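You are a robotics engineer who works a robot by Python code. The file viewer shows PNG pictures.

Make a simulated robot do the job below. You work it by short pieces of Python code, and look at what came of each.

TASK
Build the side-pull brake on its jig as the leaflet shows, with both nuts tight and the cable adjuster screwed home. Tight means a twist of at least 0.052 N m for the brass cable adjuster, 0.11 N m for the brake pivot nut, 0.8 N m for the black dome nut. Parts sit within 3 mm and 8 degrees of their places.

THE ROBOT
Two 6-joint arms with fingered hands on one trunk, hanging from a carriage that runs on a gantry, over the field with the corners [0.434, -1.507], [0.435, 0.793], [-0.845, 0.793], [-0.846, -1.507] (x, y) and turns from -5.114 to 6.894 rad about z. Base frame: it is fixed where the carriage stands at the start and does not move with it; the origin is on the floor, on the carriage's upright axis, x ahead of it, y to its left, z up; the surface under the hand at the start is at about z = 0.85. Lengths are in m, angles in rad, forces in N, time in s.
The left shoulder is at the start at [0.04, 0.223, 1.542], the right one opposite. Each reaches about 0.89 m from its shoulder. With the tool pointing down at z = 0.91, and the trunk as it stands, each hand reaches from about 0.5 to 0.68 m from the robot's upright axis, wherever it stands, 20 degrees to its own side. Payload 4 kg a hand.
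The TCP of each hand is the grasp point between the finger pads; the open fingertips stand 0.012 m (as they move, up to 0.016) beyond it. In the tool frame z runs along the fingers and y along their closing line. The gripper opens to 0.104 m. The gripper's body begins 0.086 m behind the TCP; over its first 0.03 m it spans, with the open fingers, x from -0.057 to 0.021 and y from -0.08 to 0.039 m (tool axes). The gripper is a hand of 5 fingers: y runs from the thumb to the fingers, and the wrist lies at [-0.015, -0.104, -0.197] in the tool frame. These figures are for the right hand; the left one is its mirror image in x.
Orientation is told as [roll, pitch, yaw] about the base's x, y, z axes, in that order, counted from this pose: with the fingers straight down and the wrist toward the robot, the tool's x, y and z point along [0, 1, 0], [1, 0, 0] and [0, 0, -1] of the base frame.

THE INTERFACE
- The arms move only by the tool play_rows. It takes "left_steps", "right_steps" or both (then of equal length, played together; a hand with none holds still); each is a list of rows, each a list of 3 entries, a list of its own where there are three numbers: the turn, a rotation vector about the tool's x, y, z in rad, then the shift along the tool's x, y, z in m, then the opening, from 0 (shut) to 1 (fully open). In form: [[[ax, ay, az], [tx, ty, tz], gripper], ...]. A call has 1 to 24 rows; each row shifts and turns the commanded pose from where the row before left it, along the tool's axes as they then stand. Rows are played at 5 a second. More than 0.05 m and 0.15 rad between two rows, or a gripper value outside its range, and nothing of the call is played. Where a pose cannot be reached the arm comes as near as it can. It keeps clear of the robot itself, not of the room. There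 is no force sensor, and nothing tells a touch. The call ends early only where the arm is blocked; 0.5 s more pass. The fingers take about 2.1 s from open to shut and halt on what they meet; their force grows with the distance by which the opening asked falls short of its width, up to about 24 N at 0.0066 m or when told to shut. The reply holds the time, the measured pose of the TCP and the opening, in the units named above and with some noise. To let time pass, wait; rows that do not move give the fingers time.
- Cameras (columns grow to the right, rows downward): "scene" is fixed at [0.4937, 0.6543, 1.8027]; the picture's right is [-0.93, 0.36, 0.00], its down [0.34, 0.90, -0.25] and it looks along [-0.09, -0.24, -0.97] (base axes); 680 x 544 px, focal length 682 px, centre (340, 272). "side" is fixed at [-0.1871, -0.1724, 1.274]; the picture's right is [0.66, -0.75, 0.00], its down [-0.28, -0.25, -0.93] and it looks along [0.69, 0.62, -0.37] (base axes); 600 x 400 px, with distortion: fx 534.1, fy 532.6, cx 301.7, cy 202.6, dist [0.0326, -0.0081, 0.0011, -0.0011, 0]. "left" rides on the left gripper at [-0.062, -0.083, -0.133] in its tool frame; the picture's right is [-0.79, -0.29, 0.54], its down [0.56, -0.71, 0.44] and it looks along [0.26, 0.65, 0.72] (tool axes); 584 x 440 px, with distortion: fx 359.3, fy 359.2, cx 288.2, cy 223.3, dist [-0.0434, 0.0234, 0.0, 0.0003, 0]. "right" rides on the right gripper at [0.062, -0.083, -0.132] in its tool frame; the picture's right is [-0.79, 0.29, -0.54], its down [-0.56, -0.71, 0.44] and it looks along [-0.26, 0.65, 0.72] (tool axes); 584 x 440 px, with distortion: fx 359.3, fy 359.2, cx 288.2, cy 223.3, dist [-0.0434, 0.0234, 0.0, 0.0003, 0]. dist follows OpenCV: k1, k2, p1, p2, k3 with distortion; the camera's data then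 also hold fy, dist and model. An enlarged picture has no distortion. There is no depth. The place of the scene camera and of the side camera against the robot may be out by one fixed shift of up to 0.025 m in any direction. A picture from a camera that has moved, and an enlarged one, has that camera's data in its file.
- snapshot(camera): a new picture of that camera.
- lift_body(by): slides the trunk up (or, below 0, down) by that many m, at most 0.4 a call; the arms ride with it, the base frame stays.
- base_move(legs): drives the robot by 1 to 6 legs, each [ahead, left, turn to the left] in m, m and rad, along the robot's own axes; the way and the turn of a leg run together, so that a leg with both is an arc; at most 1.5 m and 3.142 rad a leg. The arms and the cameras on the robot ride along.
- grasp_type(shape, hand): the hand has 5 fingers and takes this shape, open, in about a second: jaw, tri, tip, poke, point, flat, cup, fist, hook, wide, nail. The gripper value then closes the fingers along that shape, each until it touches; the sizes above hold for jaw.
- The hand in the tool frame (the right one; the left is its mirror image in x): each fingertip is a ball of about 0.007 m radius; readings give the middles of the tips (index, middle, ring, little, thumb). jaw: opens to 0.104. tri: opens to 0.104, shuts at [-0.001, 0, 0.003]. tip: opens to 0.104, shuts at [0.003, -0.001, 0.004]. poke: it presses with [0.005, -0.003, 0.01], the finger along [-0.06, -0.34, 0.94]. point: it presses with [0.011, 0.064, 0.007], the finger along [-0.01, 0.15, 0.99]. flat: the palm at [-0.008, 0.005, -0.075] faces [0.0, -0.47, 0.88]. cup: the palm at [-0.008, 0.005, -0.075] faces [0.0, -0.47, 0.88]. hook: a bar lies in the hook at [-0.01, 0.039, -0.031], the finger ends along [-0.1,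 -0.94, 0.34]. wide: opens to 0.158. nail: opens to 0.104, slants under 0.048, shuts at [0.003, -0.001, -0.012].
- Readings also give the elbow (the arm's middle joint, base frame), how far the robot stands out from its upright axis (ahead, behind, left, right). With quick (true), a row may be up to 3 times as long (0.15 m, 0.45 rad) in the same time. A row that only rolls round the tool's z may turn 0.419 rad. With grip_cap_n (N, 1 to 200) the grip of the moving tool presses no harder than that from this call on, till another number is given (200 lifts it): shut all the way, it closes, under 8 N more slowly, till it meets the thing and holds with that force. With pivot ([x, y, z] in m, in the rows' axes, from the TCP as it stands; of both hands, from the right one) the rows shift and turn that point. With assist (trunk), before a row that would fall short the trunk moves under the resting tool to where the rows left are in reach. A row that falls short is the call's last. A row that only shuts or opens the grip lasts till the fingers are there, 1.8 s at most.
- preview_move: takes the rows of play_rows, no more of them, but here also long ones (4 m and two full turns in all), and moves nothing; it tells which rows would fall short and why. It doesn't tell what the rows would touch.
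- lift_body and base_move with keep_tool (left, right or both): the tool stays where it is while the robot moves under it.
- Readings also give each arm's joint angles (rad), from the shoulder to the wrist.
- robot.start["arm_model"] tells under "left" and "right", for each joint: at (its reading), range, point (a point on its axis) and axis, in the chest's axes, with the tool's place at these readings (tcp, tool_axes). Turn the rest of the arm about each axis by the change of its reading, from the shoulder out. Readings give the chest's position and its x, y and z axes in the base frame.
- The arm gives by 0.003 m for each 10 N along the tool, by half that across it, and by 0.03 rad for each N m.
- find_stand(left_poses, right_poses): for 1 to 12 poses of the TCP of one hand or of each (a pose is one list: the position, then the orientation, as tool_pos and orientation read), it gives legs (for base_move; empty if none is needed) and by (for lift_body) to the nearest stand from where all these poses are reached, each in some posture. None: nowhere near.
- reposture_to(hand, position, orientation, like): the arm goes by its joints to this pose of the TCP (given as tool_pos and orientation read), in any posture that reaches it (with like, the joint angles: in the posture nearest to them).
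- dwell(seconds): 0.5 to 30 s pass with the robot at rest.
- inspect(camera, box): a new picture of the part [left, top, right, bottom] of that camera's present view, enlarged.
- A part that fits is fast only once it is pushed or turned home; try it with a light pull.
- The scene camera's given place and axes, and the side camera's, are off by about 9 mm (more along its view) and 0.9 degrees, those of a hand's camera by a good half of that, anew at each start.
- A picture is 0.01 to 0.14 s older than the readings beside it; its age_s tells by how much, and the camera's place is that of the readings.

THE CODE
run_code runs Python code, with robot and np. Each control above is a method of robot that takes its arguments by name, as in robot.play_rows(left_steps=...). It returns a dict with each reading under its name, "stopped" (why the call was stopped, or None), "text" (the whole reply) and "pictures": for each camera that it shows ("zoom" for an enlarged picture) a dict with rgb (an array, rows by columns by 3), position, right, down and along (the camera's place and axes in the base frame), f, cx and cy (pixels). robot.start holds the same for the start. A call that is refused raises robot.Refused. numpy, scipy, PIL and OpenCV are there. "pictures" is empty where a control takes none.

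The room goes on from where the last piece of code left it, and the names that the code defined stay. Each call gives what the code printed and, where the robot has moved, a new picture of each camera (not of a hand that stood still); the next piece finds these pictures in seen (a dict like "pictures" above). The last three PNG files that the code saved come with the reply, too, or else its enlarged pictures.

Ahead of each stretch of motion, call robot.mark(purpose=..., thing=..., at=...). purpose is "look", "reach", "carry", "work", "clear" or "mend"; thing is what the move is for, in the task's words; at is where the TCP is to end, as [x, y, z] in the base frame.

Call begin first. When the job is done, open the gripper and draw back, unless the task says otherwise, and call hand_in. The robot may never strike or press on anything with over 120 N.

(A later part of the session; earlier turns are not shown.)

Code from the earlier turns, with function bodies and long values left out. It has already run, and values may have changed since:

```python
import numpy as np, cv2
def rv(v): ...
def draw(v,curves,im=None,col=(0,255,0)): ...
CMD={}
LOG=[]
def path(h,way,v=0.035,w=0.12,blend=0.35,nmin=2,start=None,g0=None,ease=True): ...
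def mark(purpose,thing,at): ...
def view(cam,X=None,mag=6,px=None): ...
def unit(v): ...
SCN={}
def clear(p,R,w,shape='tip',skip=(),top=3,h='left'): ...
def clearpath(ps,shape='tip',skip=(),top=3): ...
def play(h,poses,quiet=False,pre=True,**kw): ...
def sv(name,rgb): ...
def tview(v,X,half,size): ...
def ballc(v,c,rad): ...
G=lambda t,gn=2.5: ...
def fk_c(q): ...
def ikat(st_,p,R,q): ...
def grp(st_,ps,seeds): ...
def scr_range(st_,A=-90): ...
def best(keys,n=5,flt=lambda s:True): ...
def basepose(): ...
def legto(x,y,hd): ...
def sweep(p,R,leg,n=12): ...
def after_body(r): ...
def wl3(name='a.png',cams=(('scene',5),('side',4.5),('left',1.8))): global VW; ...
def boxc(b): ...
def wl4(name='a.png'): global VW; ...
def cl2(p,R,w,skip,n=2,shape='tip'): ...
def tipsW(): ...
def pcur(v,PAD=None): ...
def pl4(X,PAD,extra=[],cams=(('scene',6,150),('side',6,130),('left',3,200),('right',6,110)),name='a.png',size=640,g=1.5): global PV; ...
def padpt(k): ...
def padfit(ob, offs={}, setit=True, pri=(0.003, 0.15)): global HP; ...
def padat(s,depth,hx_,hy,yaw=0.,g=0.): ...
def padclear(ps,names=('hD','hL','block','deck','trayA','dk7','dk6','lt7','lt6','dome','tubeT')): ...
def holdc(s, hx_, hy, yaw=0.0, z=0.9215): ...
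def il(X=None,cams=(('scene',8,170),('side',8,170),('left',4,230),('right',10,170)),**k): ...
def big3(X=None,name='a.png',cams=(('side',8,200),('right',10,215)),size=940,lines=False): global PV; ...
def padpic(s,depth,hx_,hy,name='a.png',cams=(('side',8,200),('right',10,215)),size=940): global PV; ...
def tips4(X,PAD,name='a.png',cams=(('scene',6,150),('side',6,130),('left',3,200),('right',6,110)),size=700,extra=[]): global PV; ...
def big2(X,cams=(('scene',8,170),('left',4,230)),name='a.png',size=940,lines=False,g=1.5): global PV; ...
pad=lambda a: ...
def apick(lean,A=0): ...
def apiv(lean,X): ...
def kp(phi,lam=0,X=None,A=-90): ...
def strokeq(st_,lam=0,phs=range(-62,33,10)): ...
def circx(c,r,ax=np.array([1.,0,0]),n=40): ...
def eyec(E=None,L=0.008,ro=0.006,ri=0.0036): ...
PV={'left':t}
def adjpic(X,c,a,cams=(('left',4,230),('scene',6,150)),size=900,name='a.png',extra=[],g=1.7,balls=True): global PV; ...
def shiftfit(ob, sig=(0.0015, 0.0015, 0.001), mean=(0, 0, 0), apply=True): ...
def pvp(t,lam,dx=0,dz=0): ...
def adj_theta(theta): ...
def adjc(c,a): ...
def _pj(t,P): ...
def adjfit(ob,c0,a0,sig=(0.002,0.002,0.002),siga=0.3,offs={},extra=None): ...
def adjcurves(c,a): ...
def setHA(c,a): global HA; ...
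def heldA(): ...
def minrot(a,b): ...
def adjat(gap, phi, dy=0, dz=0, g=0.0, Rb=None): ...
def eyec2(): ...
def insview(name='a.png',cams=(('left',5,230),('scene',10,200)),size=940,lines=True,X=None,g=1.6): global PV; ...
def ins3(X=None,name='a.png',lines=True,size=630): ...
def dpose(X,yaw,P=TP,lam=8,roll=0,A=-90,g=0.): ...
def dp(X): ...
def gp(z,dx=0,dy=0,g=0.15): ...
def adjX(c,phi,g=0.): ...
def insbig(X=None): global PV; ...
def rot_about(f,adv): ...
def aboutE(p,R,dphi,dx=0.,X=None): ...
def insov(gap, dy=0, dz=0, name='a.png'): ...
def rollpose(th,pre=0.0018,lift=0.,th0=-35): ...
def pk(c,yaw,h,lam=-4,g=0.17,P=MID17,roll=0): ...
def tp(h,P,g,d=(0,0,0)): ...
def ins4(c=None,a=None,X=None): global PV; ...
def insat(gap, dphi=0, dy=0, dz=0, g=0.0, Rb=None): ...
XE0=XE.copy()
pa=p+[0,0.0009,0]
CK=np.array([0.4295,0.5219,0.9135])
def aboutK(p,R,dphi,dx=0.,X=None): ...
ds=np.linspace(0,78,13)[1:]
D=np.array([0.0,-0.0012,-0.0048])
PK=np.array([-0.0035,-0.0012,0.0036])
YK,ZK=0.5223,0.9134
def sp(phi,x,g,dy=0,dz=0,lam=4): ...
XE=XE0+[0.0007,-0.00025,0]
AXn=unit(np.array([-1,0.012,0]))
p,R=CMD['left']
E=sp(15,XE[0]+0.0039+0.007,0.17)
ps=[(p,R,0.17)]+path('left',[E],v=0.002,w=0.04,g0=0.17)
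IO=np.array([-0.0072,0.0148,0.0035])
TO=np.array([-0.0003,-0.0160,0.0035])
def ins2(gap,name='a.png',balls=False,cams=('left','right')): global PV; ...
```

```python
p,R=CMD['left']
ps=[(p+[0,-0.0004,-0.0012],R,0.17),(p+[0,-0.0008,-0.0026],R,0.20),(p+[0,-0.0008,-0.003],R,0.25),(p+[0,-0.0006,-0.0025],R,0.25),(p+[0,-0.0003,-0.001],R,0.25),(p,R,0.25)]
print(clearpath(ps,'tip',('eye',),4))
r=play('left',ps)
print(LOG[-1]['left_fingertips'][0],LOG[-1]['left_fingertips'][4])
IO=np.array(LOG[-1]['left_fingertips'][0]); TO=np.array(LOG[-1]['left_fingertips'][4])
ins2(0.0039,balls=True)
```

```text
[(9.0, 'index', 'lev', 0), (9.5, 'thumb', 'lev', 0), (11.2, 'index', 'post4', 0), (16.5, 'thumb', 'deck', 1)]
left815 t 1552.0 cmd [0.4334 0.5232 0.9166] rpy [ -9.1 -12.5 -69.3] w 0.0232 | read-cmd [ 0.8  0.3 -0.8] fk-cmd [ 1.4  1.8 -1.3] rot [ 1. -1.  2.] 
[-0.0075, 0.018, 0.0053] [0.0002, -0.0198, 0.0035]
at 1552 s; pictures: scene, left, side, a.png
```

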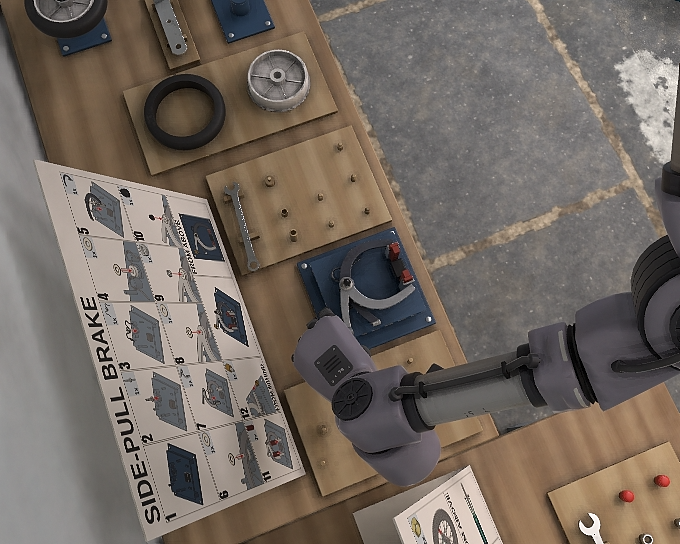

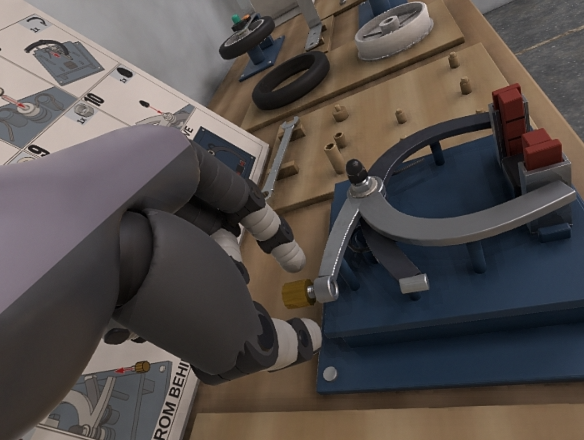

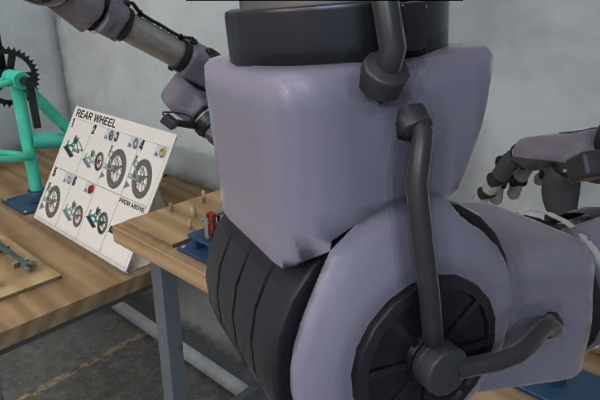

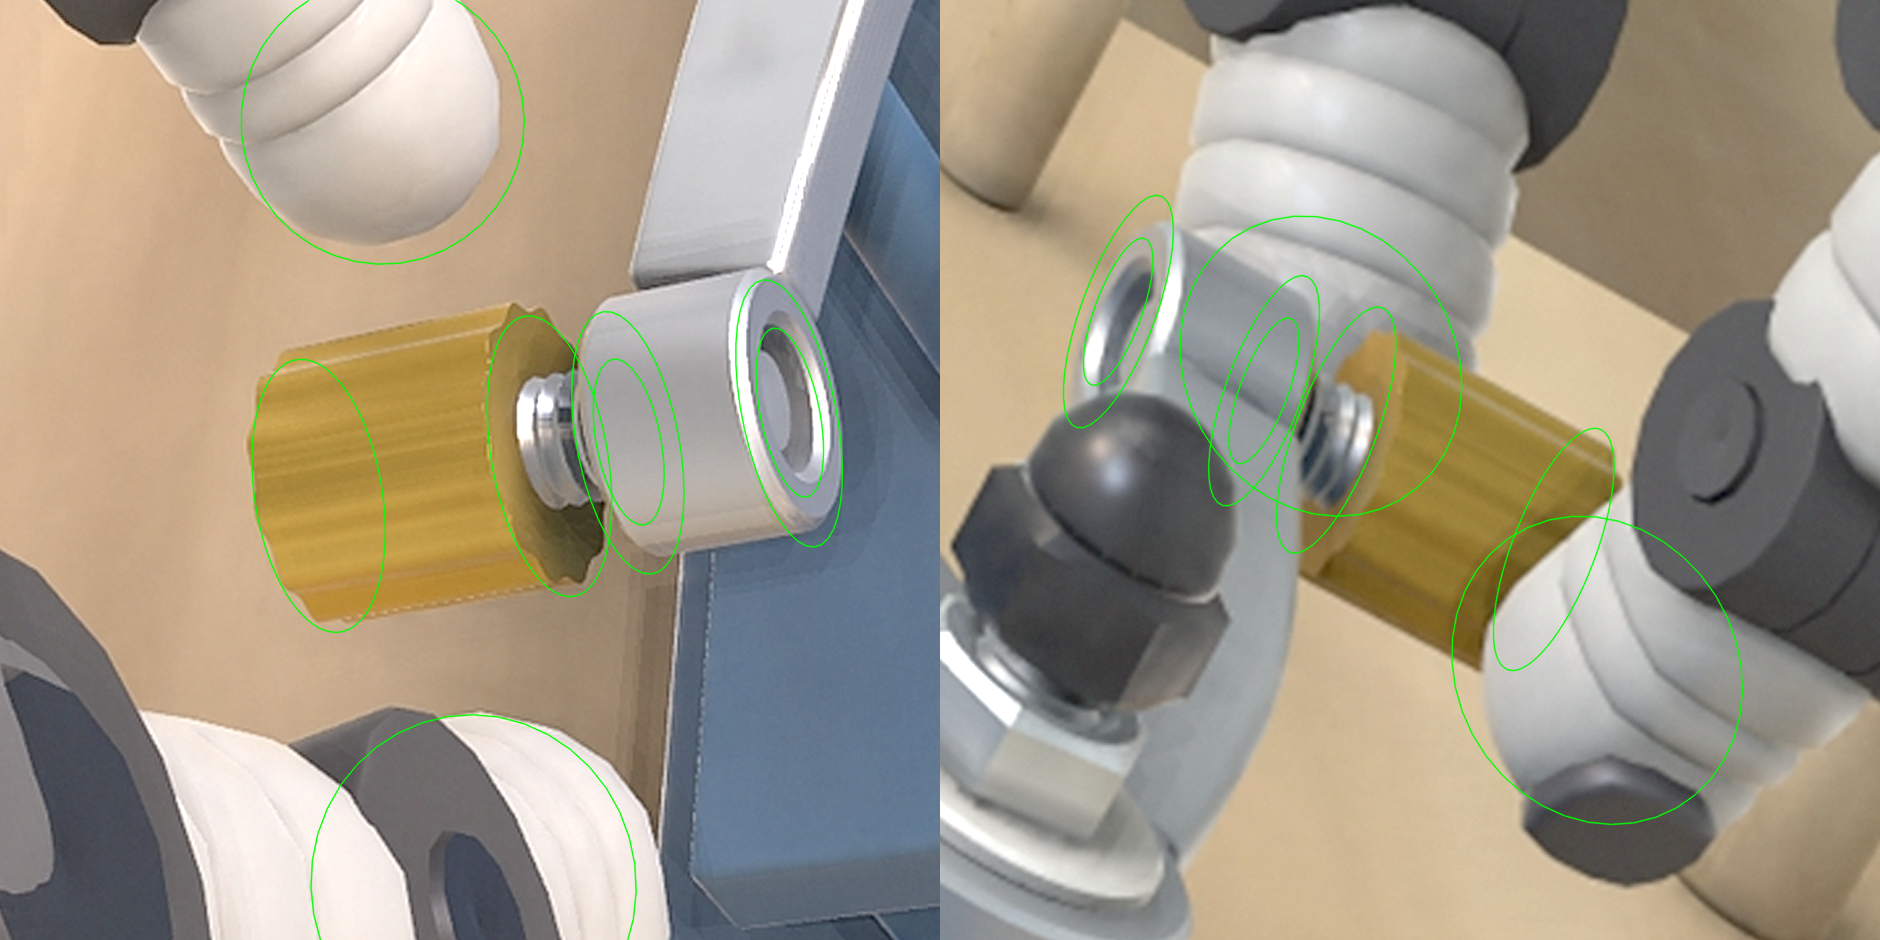

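```python
GAP=0.0039; P0,P1=-58,24
def prof(a,b,n):
    w=np.ones(n); w[0]=w[-1]=0.55; return a+(b-a)*np.cumsum(w)/w.sum()
def kx(gap): return XE[0]+gap+0.0068
def backrows(ph,gap,g1=0.17):
    f=prof(ph,P0,int(np.ceil((ph-P0)/8.4+0.9)))
    return [sp(v,kx(gap),0.24 if i<3 else g1) for i,v in enumerate(f)]+[sp(P0,kx(gap),g1)]
def fwdrows(gap,p1=None,g=0.):
    p1=P1 if p1 is None else p1
    f=prof(P0,p1,int(np.ceil((p1-P0)/8.4+0.9)))
    return [sp(v,kx(gap-(v-P0)/360*0.001),g) for v in f]
ps=backrows(15,GAP); ps=[(p,R,0.25 if g>0.2 else g) for p,R,g in ps]
print(clearpath(ps,'tip',('eye',),4),clearpath(fwdrows(GAP,g=0.1),'tip',('eye',),4),clear(*sp(P1,kx(0),0)[:2],0.025,'tip',(),4),clear(*sp(P0,kx(0),0)[:2],0.018,'tip',(),4))
mark('work','brass cable adjuster',ps[-1][0])
r=play('left',ps+[sp(P0,kx(GAP),0.)],grip_cap_n=8)
def tp_(): print([ (np.array(LOG[-1]['left_fingertips'][i])*1e3).round(1).tolist() for i in (0,4)])
tp_(); ins2(GAP)
```

```text
[(7.4, 'index', 'deck', 9), (8.3, 'index', 'lev', 3), (9.7, 'thumb', 'lev', 9), (10.2, 'index', 'post4', 3)] [(5.7, 'index', 'lev', 4), (7.2, 'thumb', 'lev', 10), (9.6, 'index', 'post4', 6), (10.6, 'index', 'deck', 0)] [(5.8, 'thumb', 'eye'), (9.0, 'index', 'lev'), (10.2, 'thumb', 'lev'), (10.8, 'index', 'post4')] [(3.5, 'thumb', 'eye'), (6.7, 'index', 'deck'), (6.7, 'index', 'lev'), (8.0, 'index', 'post4')]
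left816 t 1555.7 cmd [0.4331 0.5195 0.9153] rpy [ 26.6  53.5 -54.1] w 0.0067 | read-cmd [ 0.6  0.4 -1.1] fk-cmd [ 1.   2.6 -1. ] rot [-3. -1. -1.] 
[[-6.0, 9.0, 3.3], [1.3, -12.2, 3.2]]
at 1556 s; pictures: scene, left, side, a.png
```

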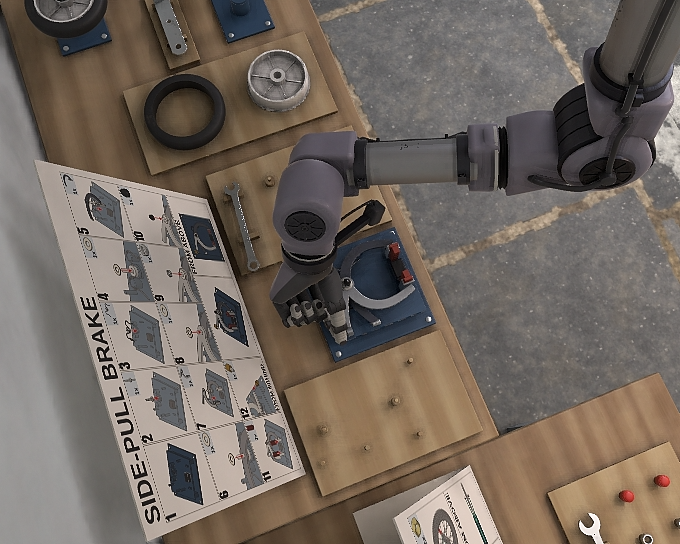

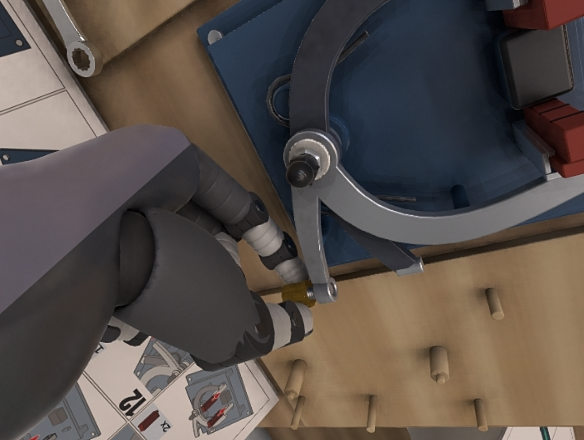

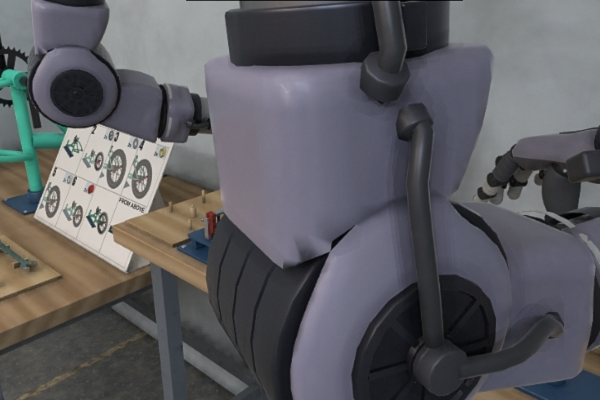

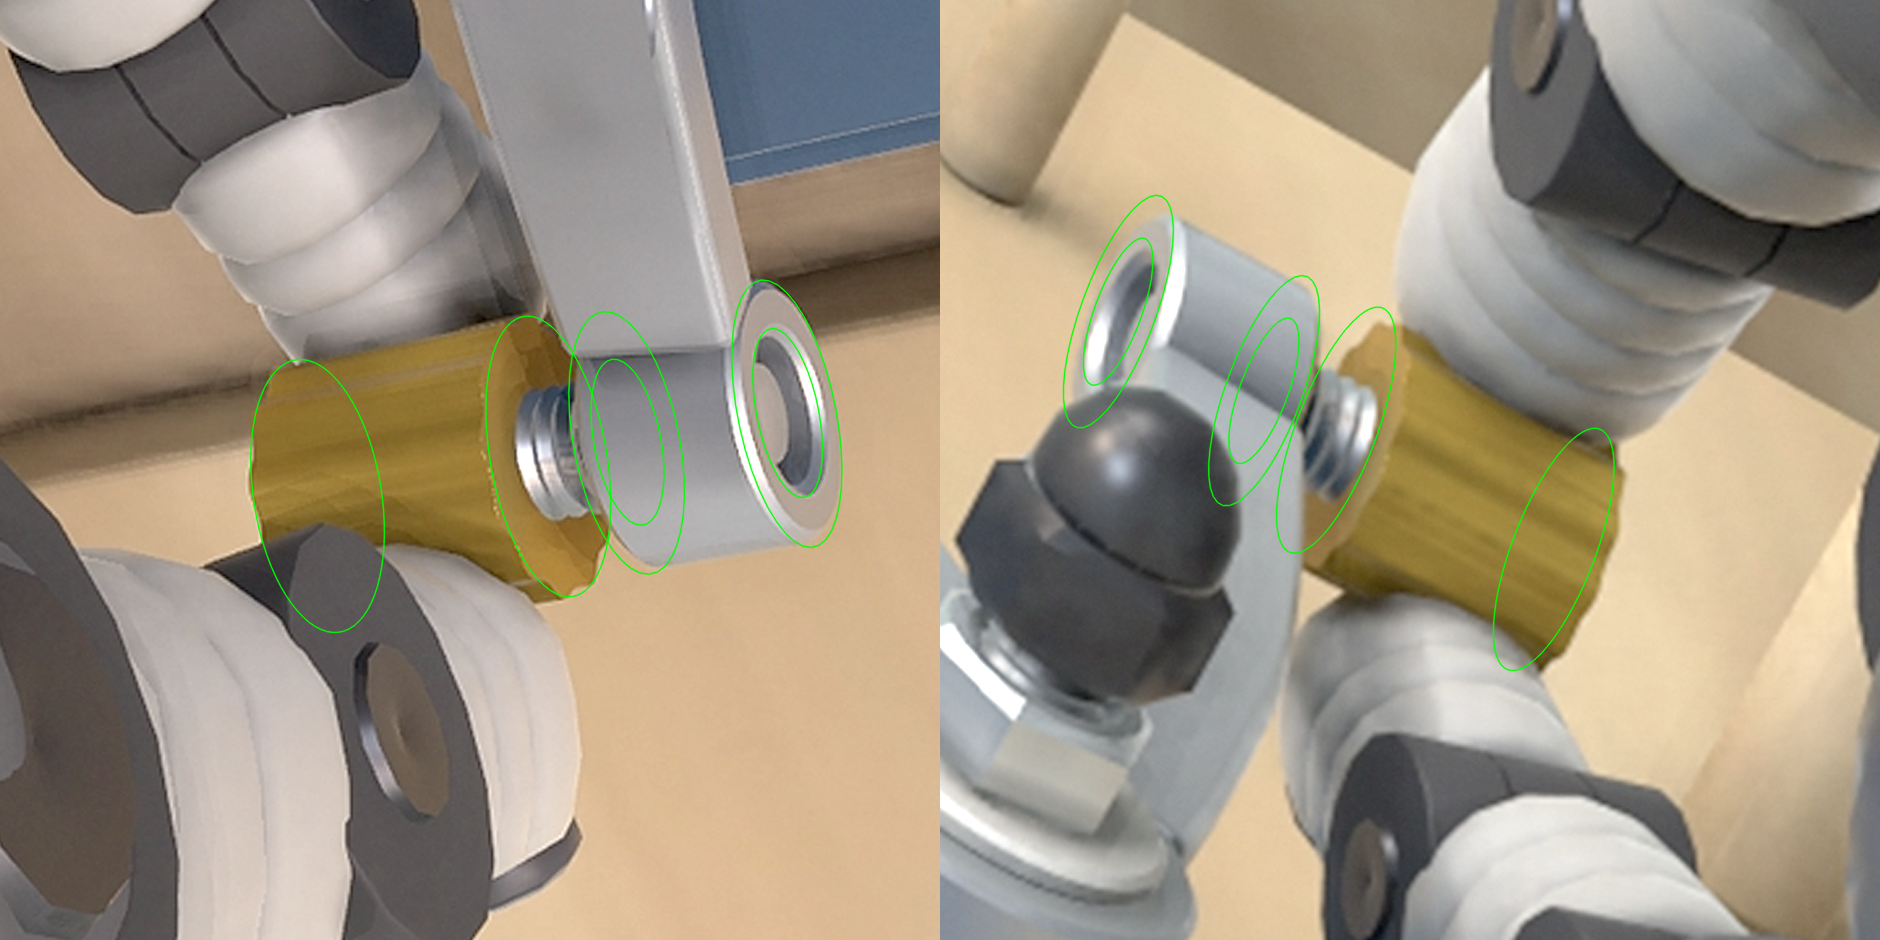

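```python
ps=fwdrows(GAP)
r=play('left',ps); GAP-=(P1-P0)/360*0.001
tp_(); ins2(GAP)
```

```text
left817 t 1558.3 cmd [0.4329 0.5237 0.9164] rpy [-12.5 -21.3 -68.5] w 0.0074 | read-cmd [-0.4 -0.1 -0.2] fk-cmd [ 0.6  1.7 -0.9] rot [-4. -4. -1.] 
[[-6.0, 9.0, 3.3], [1.3, -12.7, 3.0]]
at 1558 s; pictures: scene, left, side, a.png
```

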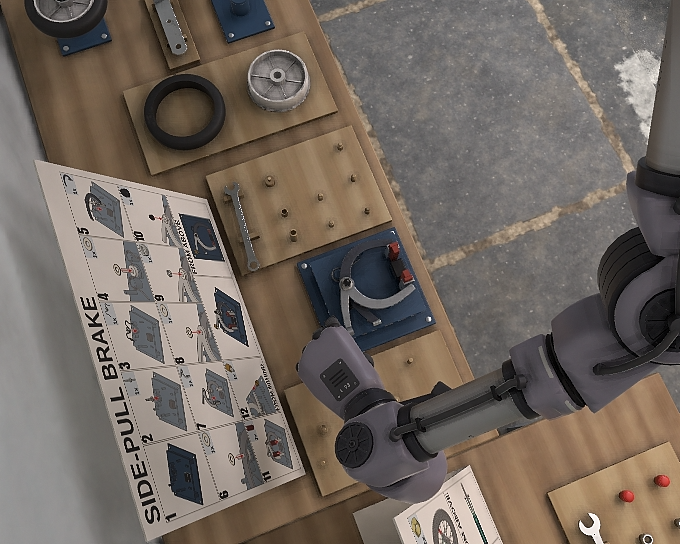

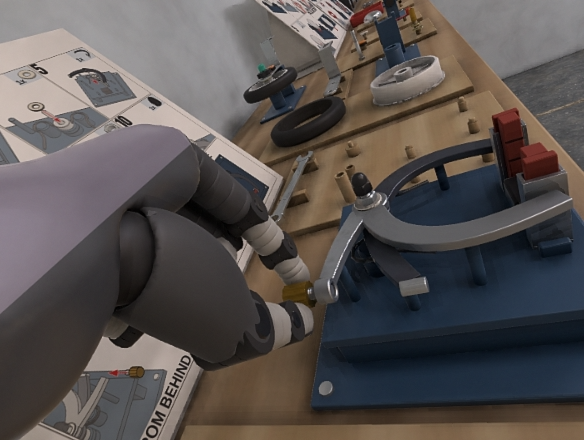

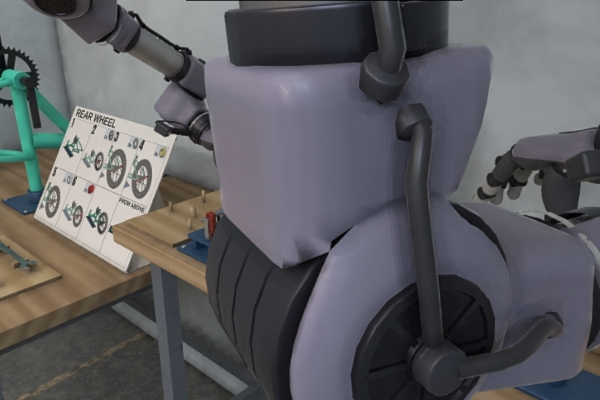

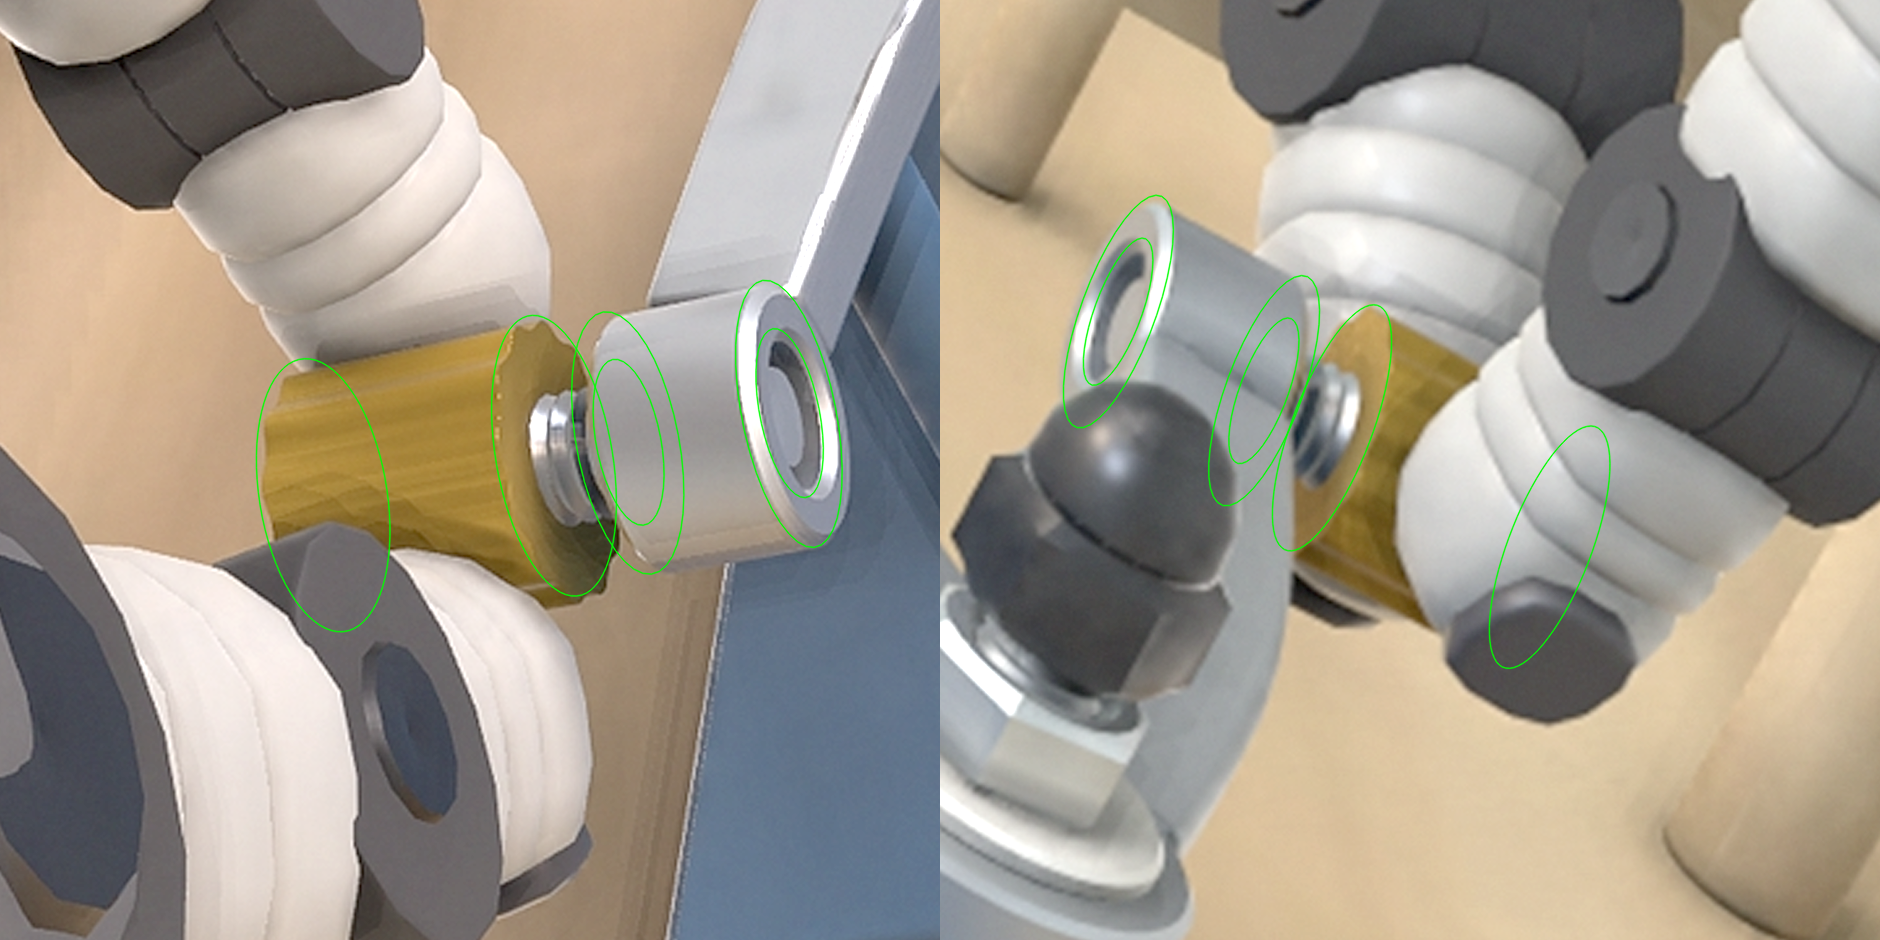

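```python
NS=2; TIL=[]
def tsep(): f=np.array(LOG[-1]['left_fingertips']); return np.linalg.norm(f[0]-f[4])
def cycle(cap=8,p1=None,ph=None,look=True):
    global GAP,NS
    ph=P1 if ph is None else ph; p1=P1 if p1 is None else p1
    go=0.20 if tsep()>0.0205 else 0.25
    p,R=CMD['left']; f=prof(ph,P0,int(np.ceil((ph-P0)/8.4+0.9)))
    ps=[(p,R,go)]+[sp(v,kx(GAP),go if i<4 or go<0.22 else 0.19) for i,v in enumerate(f)]; ps+=[ps[-1],sp(P0,kx(GAP),0.)]
    play('left',ps,quiet=True,grip_cap_n=cap); s0=tsep()
    play('left',fwdrows(GAP,p1),quiet=True); GAP=max(0,GAP-(p1-P0)/360*0.001); NS+=1
    print(NS,LOG[-1]['time_s'],'gap',round(GAP*1e3,2),'sep',round(s0*1e3,1),round(tsep()*1e3,1),'w',LOG[-1]['left_width'])
    if look:
        X=XE+[0.006,0,0]; ov=eyec2()+adjc(XE-AXn*(GAP+0.006),AXn)[:2]
        TIL.append(np.vstack([draw(G(tview(view(cm,X,m),X,h_,470),1.6),ov) for cm,m,h_ in (('left',4,150),('right',13,160))]))
XE=XE0+[0.0003,-0.0001,0]
mark('work','brass cable adjuster',sp(P1,kx(GAP-0.0009),0)[0])
for i in range(4):
    cycle()
    if tsep()<0.0195: break
sv('a.png',np.hstack(TIL[-4:]))
```

```text
3 1566.1 gap 3.44 sep 22.9 22.8 w 0.0078
4 1574.3 gap 3.22 sep 23.4 22.3 w 0.0079
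5 1582.1 gap 2.99 sep 23.8 22.2 w 0.0077
6 1590.1 gap 2.76 sep 24.2 8.2 w 0.0061
at 1590 s; pictures: scene, left, side, a.png
```

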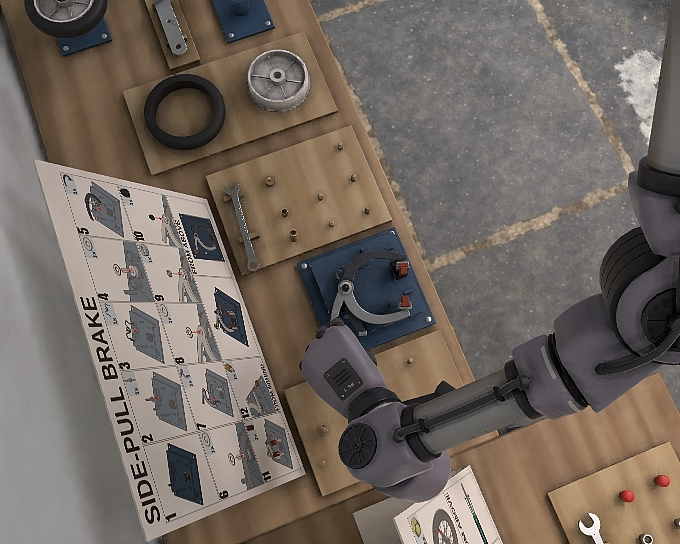

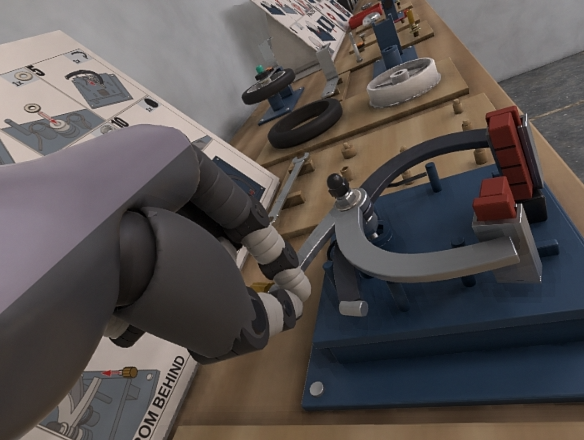

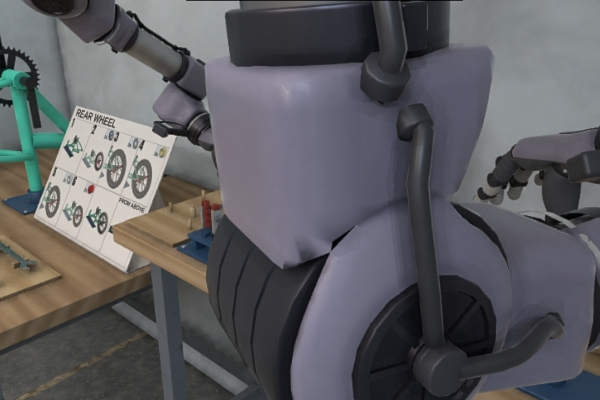

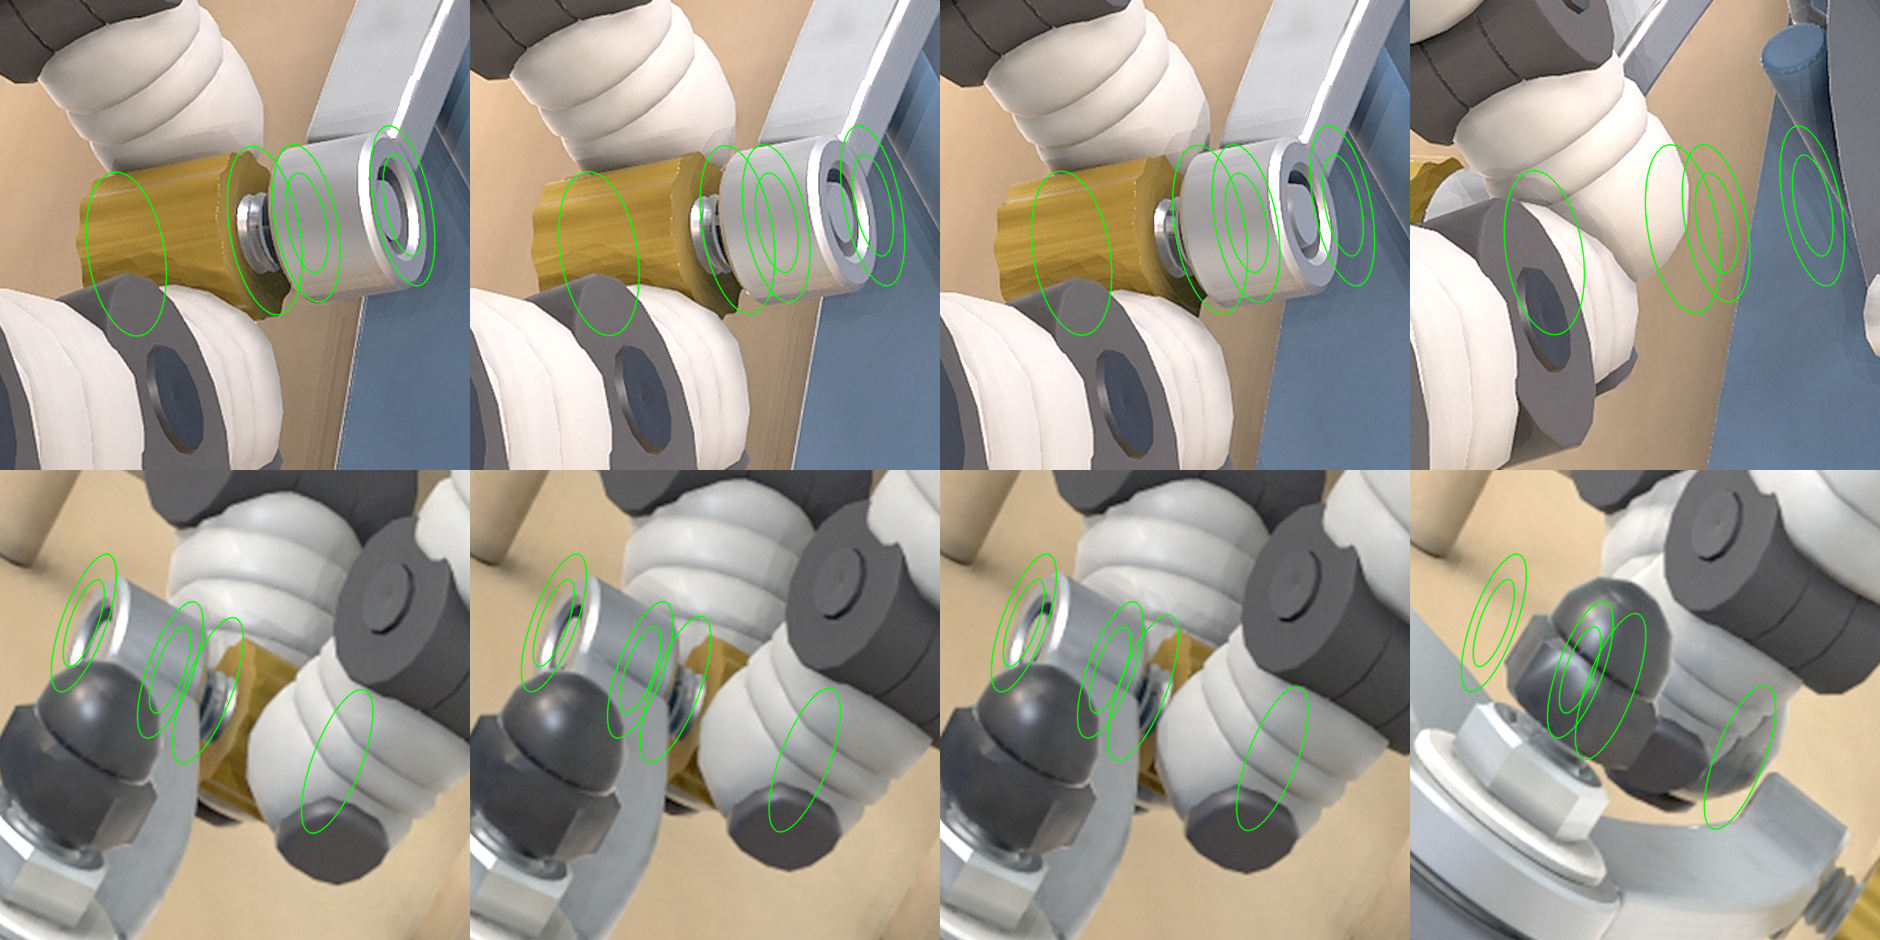

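```python
X=np.array([0.375,0.47,0.905])
v1=tview(view('scene',X,4.2),X,260,940); v2=tview(view('right',X,3.2),X,260,940)
sv('a.png',np.hstack([draw(G(v1,1.5),[]),draw(G(v2,1.5),[])]))
X2=np.array([0.385,0.48,0.90]); v3=tview(view('left',X2,1.6),X2,270,1100)
sv('b.png',draw(G(v3,1.7),[]))
tp_(); print(LOG[-1]['left_tool_pos'],CMD['left'][0])
```

```text
[[-5.7, 0.8, 1.0], [0.8, -4.2, 0.6]]
[0.4285, 0.5243, 0.9145] [0.4316 0.5237 0.9164]
at 1590 s; pictures: a.png, b.png
```

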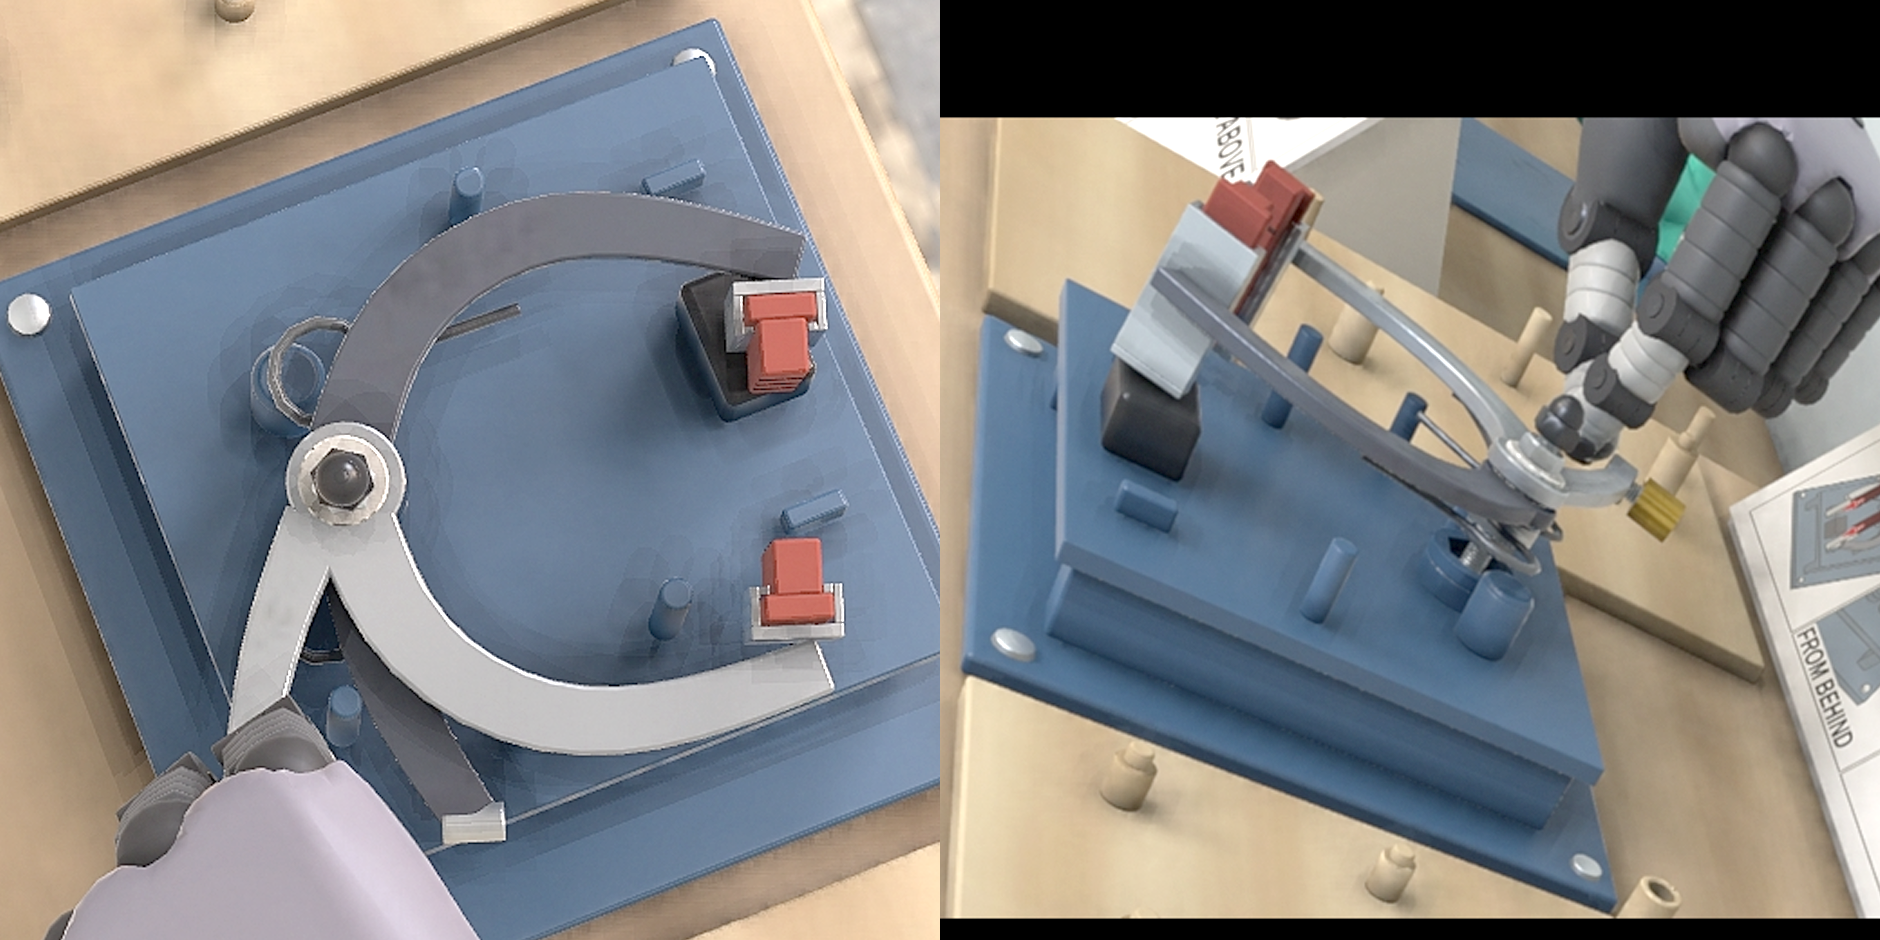

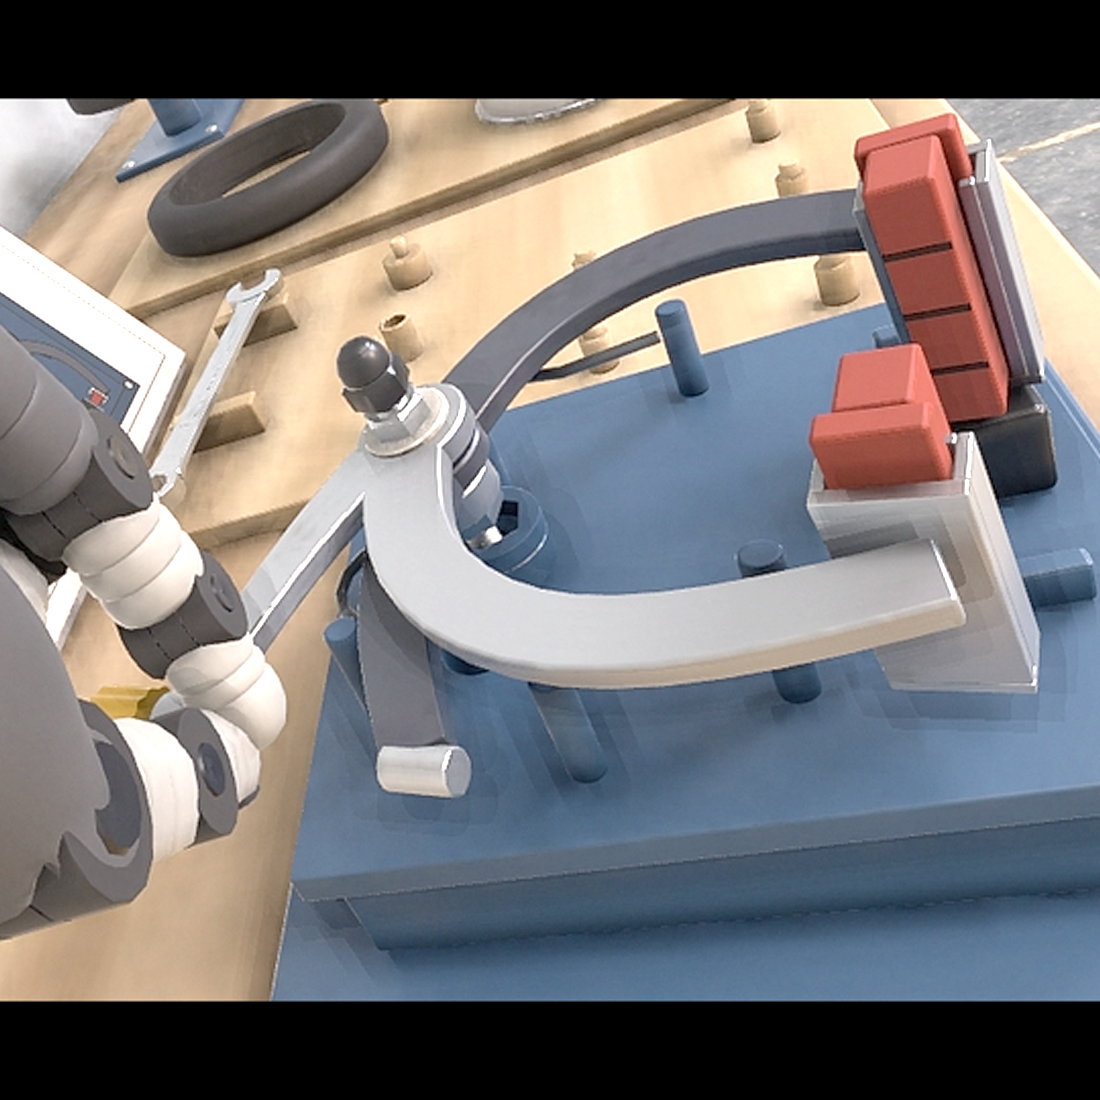

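```python
for k in ['deck','railR','railL','boss','bigR','bigL','block','wall','post1','post2','post3','post4','dome','bolt','hub','hD','hL','padF','padB','dk0','dk1','dk2','dk3','dk4','dk5','dk6','dk7','dkt','dkt2','lt0','lt1','lt2','lt3','lt4','lt5','lt6','lt7','lev','eye','stub']:
    print(k,[np.round(np.array(v,float),4).tolist() if not isinstance(v,str) else v for v in SCN[k]])
X=np.array([0.41,0.485,0.905]); X2=np.array([0.325,0.465,0.905])
sv('a.png',np.hstack([draw(G(tview(view('right',X,7),X,260,940),1.5),[]),draw(G(tview(view('right',X2,6.5),X2,260,940),1.5),[])]))
X=np.array([0.397,0.465,0.902]); X2=np.array([0.315,0.485,0.897])
sv('b.png',np.hstack([draw(G(tview(view('left',X,4),X,210,940),1.8),[]),draw(G(tview(view('left',X2,2.6),X2,220,940),1.8),[])]))
```

```text
deck ['box', [0.3007, 0.4065, 0.878], [0.4287, 0.529, 0.884]]
railR ['box', [0.305, 0.4123, 0.85], [0.4247, 0.4223, 0.879]]
railL ['box', [0.3047, 0.5148, 0.8513], [0.4247, 0.5248, 0.879]]
boss ['cyl', 0.3947, 0.4628, 0.011, 0.895]
bigR ['cyl', 0.3987, 0.4413, 0.007, 0.9025]
bigL ['cyl', 0.3987, 0.4843, 0.007, 0.9025]
block ['box', [0.3077, 0.4503, 0.884], [0.3257, 0.4753, 0.9]]
wall ['box', [0.735, -1.0, 0.0], [1.0, 1.0, 3.0]]
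post1 ['cyl', 0.3549, 0.42, 0.0027, 0.904]
post2 ['cyl', 0.3498, 0.5056, 0.0027, 0.9107]
post3 ['cyl', 0.3807, 0.5145, 0.0027, 0.904]
post4 ['cyl', 0.4116, 0.5024, 0.0027, 0.9105]
dome ['cyl', 0.3947, 0.4624, 0.006, 0.9355]
bolt ['cyl', 0.3947, 0.4624, 0.003, 0.928]
hub ['cyl', 0.3947, 0.4624, 0.0103, 0.9155]
hD ['box', [0.3088, 0.4329, 0.884], [0.3246, 0.4421, 0.9215]]
hL ['box', [0.3088, 0.4828, 0.884], [0.3246, 0.4919, 0.9215]]
padF ['box', [0.3108, 0.4355, 0.886], [0.3226, 0.4497, 0.93]]
padB ['box', [0.3108, 0.475, 0.886], [0.3226, 0.4892, 0.9297]]
dk0 ['cap', [0.3947, 0.4624, 0.9035], [0.3907, 0.4504, 0.9035], 0.006]
dk1 ['cap', [0.3907, 0.4504, 0.9035], [0.3837, 0.4374, 0.9035], 0.006]
dk2 ['cap', [0.3837, 0.4374, 0.9035], [0.3747, 0.4274, 0.9035], 0.006]
dk3 ['cap', [0.3747, 0.4274, 0.9035], [0.3637, 0.4204, 0.9035], 0.006]
dk4 ['cap', [0.3637, 0.4204, 0.9035], [0.3517, 0.4184, 0.9035], 0.006]
dk5 ['cap', [0.3517, 0.4184, 0.9035], [0.3387, 0.4194, 0.9035], 0.006]
dk6 ['cap', [0.3387, 0.4194, 0.9035], [0.3247, 0.4224, 0.9035], 0.006]
dk7 ['cap', [0.3247, 0.4224, 0.9035], [0.3117, 0.4264, 0.9035], 0.006]
dkt ['cap', [0.3947, 0.4624, 0.9035], [0.3907, 0.4934, 0.9035], 0.006]
dkt2 ['cap', [0.3907, 0.4934, 0.9035], [0.3757, 0.5244, 0.9035], 0.006]
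lt0 ['cap', [0.3947, 0.4624, 0.911], [0.3907, 0.4744, 0.911], 0.0062]
lt1 ['cap', [0.3907, 0.4744, 0.911], [0.3837, 0.4874, 0.911], 0.0062]
lt2 ['cap', [0.3837, 0.4874, 0.911], [0.3747, 0.4974, 0.911], 0.0062]
lt3 ['cap', [0.3747, 0.4974, 0.911], [0.3637, 0.5044, 0.911], 0.0062]
lt4 ['cap', [0.3637, 0.5044, 0.911], [0.3517, 0.5064, 0.911], 0.0062]
lt5 ['cap', [0.3517, 0.5064, 0.911], [0.3387, 0.5054, 0.911], 0.0062]
lt6 ['cap', [0.3387, 0.5054, 0.911], [0.3247, 0.5024, 0.911], 0.0062]
lt7 ['cap', [0.3247, 0.5024, 0.911], [0.3117, 0.4984, 0.911], 0.0062]
lev ['cap', [0.3947, 0.4724, 0.9115], [0.4147, 0.5184, 0.9115], 0.005]
eye ['cap', [0.4136, 0.5227, 0.9134], [0.4142, 0.5227, 0.9134], 0.0062]
stub ['cap', [0.3947, 0.4624, 0.8675], [0.3947, 0.4624, 0.88], 0.003]
at 1590 s; pictures: a.png, b.png
```

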